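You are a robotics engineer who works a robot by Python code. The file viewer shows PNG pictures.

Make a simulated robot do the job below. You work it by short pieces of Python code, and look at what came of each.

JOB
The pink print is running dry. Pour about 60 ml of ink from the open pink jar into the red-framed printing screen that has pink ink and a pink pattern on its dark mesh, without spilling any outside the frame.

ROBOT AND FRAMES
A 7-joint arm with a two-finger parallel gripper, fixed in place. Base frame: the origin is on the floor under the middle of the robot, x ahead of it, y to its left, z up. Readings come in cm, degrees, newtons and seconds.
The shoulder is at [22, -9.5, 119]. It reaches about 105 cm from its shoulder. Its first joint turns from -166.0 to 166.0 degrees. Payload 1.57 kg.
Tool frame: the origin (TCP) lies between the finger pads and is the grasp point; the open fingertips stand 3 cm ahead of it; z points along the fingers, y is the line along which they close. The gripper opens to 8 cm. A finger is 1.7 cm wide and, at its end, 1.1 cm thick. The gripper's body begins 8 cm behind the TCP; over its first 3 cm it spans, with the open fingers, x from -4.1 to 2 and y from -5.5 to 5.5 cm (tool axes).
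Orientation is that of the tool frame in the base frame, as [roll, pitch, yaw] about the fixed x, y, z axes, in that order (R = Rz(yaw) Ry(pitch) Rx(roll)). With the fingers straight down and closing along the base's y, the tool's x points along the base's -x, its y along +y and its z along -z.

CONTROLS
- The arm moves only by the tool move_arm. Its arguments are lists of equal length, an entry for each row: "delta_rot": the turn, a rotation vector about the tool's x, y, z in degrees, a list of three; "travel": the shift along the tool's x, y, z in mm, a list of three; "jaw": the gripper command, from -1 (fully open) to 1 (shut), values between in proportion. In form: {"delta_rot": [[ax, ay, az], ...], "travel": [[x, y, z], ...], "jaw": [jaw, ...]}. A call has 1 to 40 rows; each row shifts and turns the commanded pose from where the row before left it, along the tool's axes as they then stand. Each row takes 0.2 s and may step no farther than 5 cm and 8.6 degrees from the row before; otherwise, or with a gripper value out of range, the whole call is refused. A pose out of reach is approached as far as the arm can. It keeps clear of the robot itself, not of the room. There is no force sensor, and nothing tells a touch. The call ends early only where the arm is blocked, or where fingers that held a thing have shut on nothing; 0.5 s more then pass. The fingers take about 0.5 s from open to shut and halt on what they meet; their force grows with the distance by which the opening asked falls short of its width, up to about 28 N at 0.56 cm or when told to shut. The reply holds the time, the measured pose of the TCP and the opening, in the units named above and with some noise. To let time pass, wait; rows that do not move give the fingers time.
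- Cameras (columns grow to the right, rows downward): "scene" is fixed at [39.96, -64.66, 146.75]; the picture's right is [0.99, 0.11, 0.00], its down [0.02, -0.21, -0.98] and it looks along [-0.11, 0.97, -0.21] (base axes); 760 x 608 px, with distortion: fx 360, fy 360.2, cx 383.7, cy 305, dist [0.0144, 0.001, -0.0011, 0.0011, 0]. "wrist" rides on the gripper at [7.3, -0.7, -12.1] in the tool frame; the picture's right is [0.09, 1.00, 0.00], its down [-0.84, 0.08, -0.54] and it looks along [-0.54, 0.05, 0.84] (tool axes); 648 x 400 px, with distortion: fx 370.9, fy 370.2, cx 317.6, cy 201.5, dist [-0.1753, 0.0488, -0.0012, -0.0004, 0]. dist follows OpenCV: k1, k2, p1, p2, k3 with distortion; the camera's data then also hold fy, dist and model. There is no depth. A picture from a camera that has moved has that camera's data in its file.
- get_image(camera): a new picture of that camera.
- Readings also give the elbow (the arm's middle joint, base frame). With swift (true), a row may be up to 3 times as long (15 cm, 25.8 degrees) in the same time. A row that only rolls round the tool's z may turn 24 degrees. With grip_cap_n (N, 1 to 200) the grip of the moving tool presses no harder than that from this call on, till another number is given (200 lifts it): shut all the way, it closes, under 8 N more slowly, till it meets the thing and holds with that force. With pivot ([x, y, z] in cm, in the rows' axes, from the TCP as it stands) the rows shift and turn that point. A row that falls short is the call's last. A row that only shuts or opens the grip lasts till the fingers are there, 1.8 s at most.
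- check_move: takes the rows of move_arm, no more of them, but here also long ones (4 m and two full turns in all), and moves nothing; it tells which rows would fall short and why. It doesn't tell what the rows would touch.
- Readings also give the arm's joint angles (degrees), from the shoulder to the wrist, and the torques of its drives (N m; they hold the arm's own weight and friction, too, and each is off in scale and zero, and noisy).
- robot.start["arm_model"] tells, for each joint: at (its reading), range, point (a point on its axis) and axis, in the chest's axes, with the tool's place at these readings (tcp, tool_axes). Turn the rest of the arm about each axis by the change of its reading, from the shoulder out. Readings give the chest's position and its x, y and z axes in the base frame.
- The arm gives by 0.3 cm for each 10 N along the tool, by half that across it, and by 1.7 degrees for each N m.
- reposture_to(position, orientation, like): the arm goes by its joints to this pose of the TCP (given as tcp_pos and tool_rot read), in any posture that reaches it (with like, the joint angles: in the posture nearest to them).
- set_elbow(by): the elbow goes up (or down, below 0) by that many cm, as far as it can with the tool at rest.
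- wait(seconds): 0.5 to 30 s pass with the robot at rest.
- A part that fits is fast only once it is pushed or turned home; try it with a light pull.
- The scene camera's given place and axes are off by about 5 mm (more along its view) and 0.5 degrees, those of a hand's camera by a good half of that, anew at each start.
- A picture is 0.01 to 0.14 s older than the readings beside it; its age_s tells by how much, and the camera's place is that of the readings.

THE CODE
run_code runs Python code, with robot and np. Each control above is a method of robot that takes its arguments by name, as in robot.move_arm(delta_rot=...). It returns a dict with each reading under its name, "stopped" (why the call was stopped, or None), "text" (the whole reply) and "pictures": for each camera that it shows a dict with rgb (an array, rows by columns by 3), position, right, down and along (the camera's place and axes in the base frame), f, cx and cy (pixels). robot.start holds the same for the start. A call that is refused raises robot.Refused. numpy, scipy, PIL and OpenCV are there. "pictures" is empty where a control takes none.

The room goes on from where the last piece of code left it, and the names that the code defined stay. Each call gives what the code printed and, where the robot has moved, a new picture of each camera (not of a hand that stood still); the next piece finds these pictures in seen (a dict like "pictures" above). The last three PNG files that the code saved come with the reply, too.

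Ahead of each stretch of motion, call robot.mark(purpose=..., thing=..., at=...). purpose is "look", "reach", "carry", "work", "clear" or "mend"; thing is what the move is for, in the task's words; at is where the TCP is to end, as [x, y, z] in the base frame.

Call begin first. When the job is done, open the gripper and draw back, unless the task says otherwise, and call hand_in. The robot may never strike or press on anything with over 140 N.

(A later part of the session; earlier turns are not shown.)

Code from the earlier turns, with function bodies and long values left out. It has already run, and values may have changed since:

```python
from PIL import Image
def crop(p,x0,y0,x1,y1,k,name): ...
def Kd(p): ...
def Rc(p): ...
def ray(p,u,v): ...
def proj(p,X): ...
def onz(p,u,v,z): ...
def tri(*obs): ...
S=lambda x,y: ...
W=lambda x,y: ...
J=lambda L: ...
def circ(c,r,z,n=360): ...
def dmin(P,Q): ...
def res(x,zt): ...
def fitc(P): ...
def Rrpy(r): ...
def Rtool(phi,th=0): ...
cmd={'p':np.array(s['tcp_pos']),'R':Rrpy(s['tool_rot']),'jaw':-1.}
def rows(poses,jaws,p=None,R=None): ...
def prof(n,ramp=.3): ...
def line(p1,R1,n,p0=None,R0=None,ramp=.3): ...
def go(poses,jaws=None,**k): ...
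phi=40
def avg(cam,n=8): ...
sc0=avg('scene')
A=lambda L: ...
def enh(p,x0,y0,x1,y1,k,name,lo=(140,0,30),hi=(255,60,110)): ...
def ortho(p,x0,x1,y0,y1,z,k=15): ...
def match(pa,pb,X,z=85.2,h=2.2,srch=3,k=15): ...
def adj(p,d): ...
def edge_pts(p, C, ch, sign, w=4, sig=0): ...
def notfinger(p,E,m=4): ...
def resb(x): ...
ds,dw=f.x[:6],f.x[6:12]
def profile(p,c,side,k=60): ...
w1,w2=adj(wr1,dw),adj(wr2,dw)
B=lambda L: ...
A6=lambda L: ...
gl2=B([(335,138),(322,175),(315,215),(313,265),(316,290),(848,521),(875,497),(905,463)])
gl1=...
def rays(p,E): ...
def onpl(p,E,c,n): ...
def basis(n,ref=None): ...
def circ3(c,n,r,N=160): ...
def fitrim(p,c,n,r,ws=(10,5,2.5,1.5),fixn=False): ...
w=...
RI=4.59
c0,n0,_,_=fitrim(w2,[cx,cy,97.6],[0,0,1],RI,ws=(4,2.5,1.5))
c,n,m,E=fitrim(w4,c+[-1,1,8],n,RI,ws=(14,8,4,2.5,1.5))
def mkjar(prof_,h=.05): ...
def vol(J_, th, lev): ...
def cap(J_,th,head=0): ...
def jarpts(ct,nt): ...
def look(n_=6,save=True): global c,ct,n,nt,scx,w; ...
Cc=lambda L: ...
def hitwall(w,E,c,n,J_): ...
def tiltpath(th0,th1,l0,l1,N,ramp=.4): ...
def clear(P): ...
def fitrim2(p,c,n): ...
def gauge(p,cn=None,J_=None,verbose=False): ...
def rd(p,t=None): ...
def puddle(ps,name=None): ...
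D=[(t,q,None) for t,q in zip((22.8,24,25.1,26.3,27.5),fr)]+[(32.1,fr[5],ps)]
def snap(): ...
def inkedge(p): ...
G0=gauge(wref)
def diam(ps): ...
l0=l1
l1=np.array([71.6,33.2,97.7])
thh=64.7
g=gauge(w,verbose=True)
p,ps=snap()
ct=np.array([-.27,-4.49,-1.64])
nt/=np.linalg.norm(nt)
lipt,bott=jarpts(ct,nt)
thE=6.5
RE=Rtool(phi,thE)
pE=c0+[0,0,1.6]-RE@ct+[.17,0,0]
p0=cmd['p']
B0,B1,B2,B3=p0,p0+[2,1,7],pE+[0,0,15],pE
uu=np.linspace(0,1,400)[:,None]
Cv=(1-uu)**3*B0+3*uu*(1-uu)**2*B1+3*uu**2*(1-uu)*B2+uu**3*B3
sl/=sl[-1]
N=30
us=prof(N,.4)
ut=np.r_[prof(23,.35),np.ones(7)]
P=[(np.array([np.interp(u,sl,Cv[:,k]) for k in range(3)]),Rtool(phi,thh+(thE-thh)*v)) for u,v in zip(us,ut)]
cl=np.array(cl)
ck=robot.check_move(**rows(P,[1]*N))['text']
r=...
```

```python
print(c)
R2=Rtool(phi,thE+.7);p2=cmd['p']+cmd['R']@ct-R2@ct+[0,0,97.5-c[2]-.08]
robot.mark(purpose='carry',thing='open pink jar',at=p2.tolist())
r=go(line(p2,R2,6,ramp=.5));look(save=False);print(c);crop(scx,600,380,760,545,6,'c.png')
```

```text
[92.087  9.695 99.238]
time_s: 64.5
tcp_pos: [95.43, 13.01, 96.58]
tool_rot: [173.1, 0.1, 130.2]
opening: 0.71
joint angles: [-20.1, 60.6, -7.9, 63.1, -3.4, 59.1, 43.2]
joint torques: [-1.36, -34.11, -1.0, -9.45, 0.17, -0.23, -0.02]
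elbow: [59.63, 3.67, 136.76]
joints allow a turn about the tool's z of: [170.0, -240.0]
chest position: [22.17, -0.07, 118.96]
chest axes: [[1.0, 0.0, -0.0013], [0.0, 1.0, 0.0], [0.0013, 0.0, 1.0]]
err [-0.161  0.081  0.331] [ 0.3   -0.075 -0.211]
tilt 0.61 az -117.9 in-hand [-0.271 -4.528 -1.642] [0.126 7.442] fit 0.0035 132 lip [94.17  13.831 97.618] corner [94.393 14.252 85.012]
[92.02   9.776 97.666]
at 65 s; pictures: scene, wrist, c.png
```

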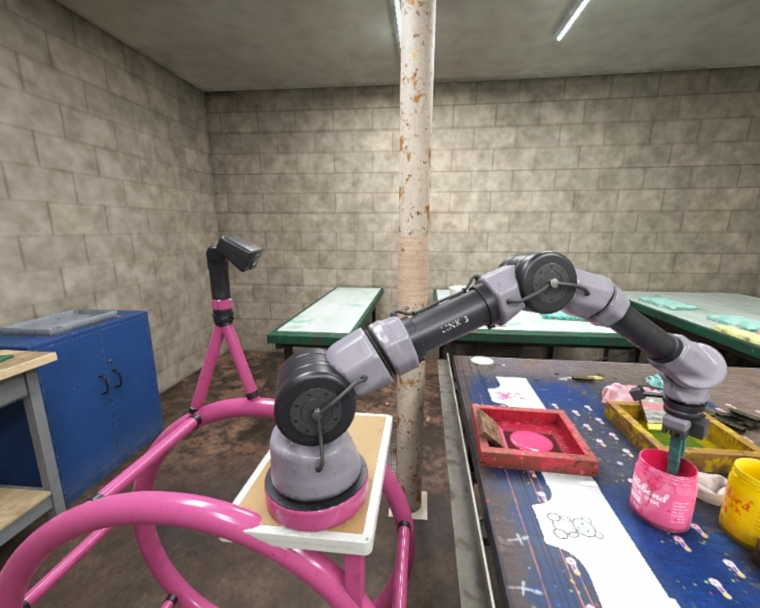

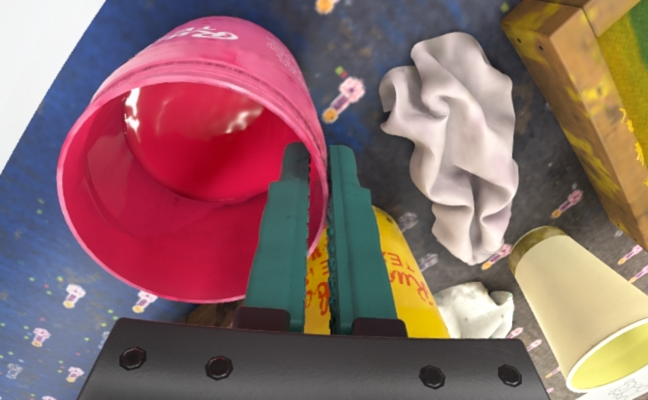

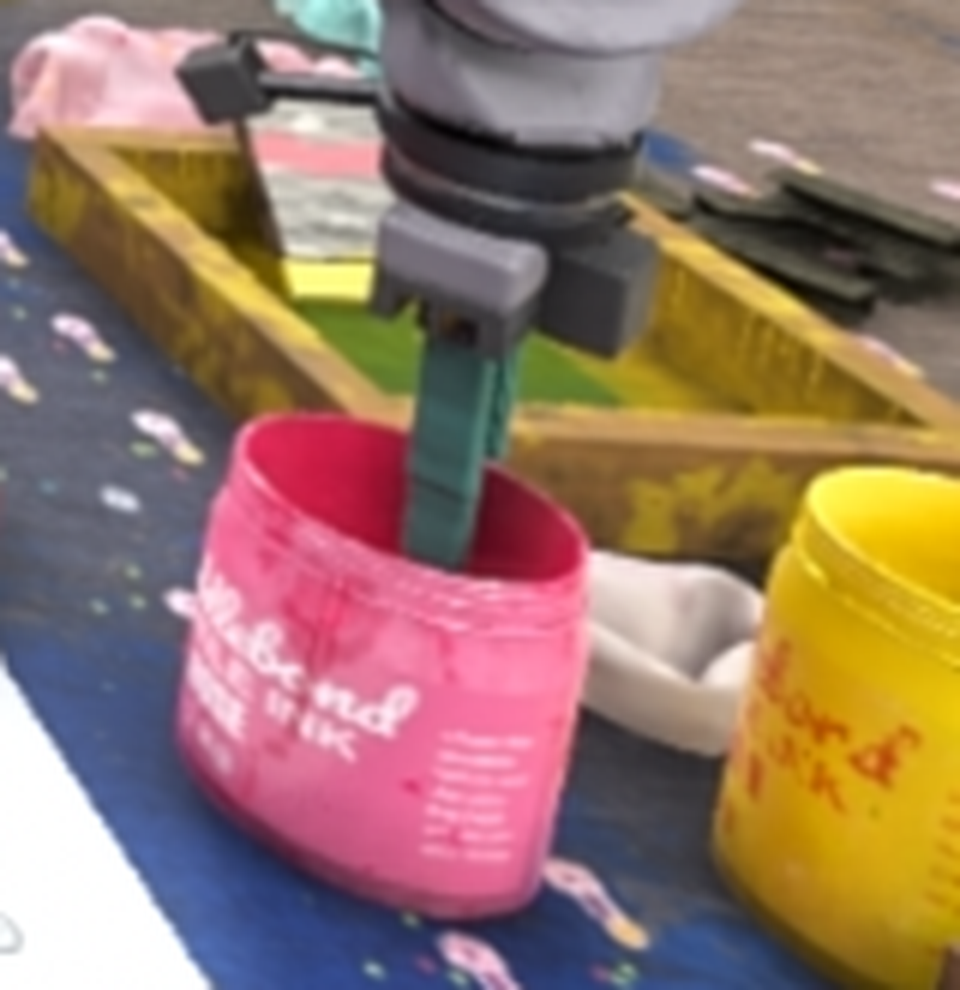

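```python
pF=cmd['p']-cmd['R'][:,2]*15
robot.mark(purpose='clear',thing='open pink jar',at=pF.tolist())
P=[(cmd['p'],cmd['R'])]*3+line(pF,cmd['R'],9,ramp=.4)
r=go(P,[0.05]*3+[.05]*4+[-.3,-.7,-1,-1,-1])
wr9=avg('wrist');sc9=avg('scene');w9=adj(wr9,dw)
c9,n9,m,E=fitrim(w9,c0,n0,RI,ws=(8,4,2.5,1.5));print(c9,n9,m)
u,v=proj(w9,c9)[0];x0=int(u-100);print(x0)
crop(w9,x0,0,x0+200,185,6,'a.png')
a=sc0['rgb'][340:608,440:760];b=sc9['rgb'][340:608,440:760];d=np.clip(abs(a.astype(int)-b)*4,0,255).astype(np.uint8)
Image.fromarray(np.hstack([b,d])).resize((1600,670),Image.LANCZOS).save('c.png')
```

```text
time_s: 68.2
tcp_pos: [93.97, 11.62, 111.22]
tool_rot: [172.6, 0.0, 130.2]
opening: 8.02
joint angles: [-20.4, 48.6, -9.5, 64.5, -8.1, 71.8, 39.2]
joint torques: [-1.52, -30.3, -0.61, -9.89, 0.13, -0.02, 0.08]
elbow: [55.11, 2.23, 144.79]
joints allow a turn about the tool's z of: [200.0, -230.0]
chest position: [22.16, -0.08, 118.97]
chest axes: [[1.0, 0.0, -0.0011], [0.0, 1.0, 0.0001], [0.0011, -0.0001, 1.0]]
err [-0.181 -0.1    0.089] [-0.2    0.025 -0.198]
[91.851  9.758 97.541] [ 0.004 -0.     1.   ] 0.00503980694387085
154
at 68 s; pictures: scene, wrist, a.png, c.png
```

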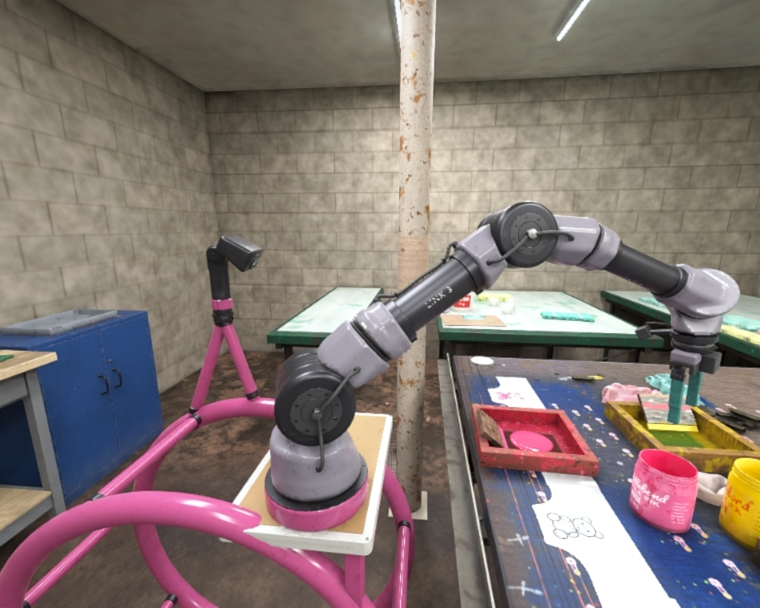

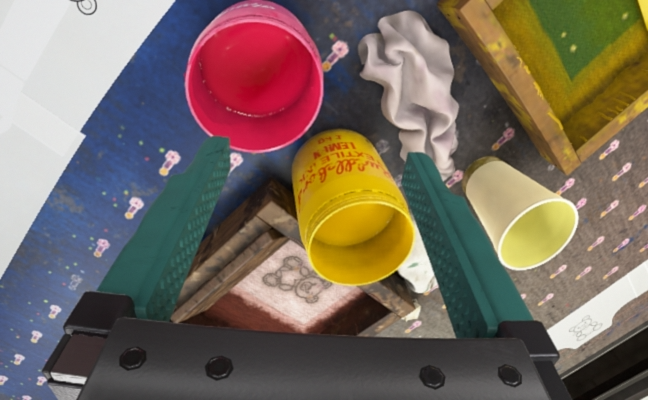

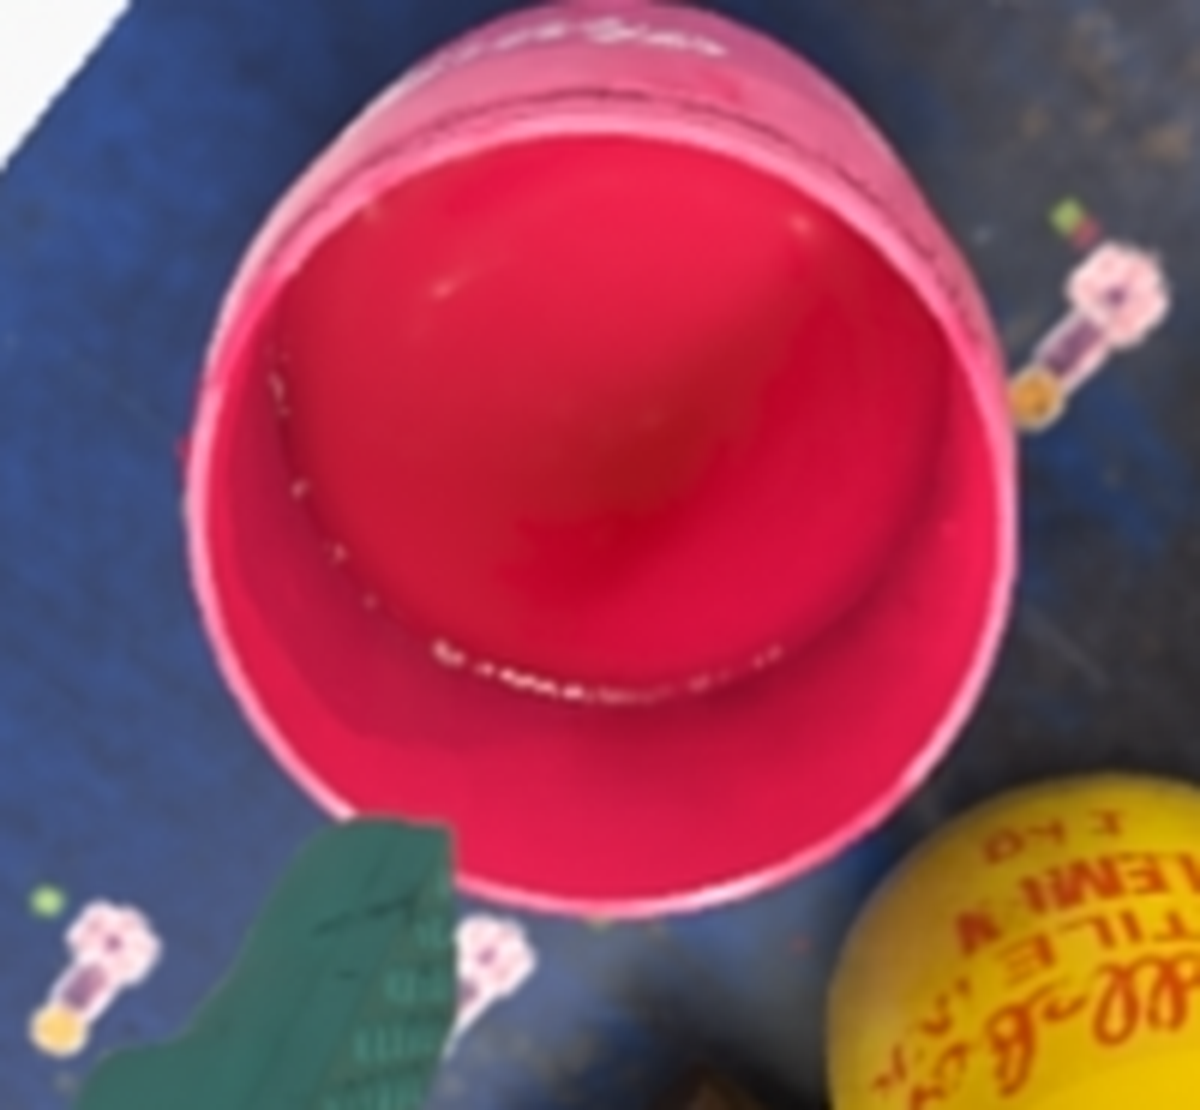

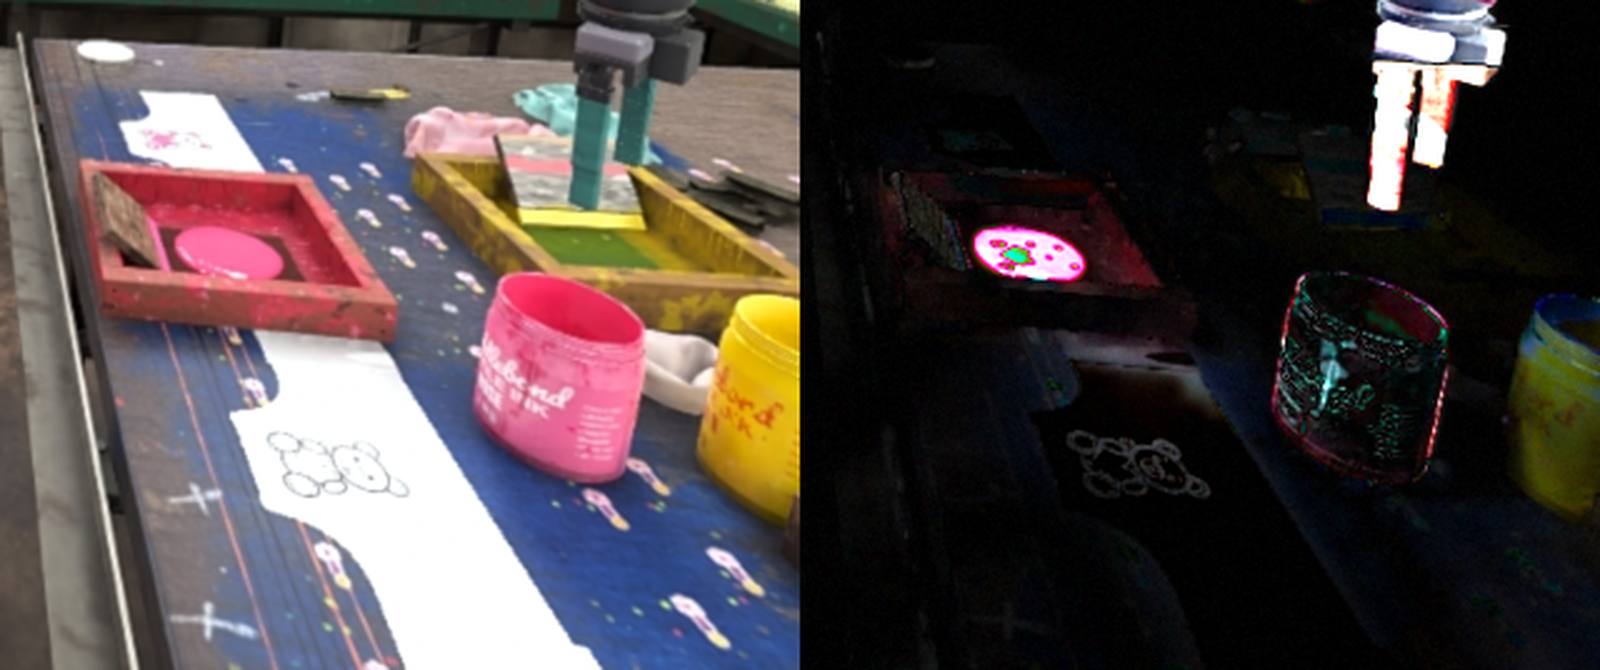

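```python
gl9=np.array([(154+x/6-.5,y/6-.5) for x,y in [(277,385),(298,487),(337,550),(371,600),(448,655),(520,680),(575,692),(620,696),(700,685),(770,656)]])
c1,n1,_,_=fitrim(w1,c0,n0,RI,ws=(4,2.5,1.5));Z=np.array([0,0,1.])
for Rb in (4.9,4.95,5.0):
    J_=mkjar([(0,4.59),(1.7,4.59),(2.8,Rb),(12.3,Rb)])
    L=[np.median(hitwall(w_,g_,c_,Z,J_)[:,3]) for w_,g_,c_ in ((w1,gl1,c1),(w2,gl2,c0),(w9,gl9,c9))]
    print(Rb,np.array(L),(L[2]-np.mean(L[:2]))*np.pi*Rb**2)
```

```text
4.9 [7.318 7.323 8.029] 53.400000624032
4.95 [7.597 7.461 8.169] 49.30092883437191
5.0 [7.795 7.615 8.314] 47.875563141979164
at 68 s; pictures: none, as the robot has not moved
```

Request:
hand_in()

```text
Handed in.
```

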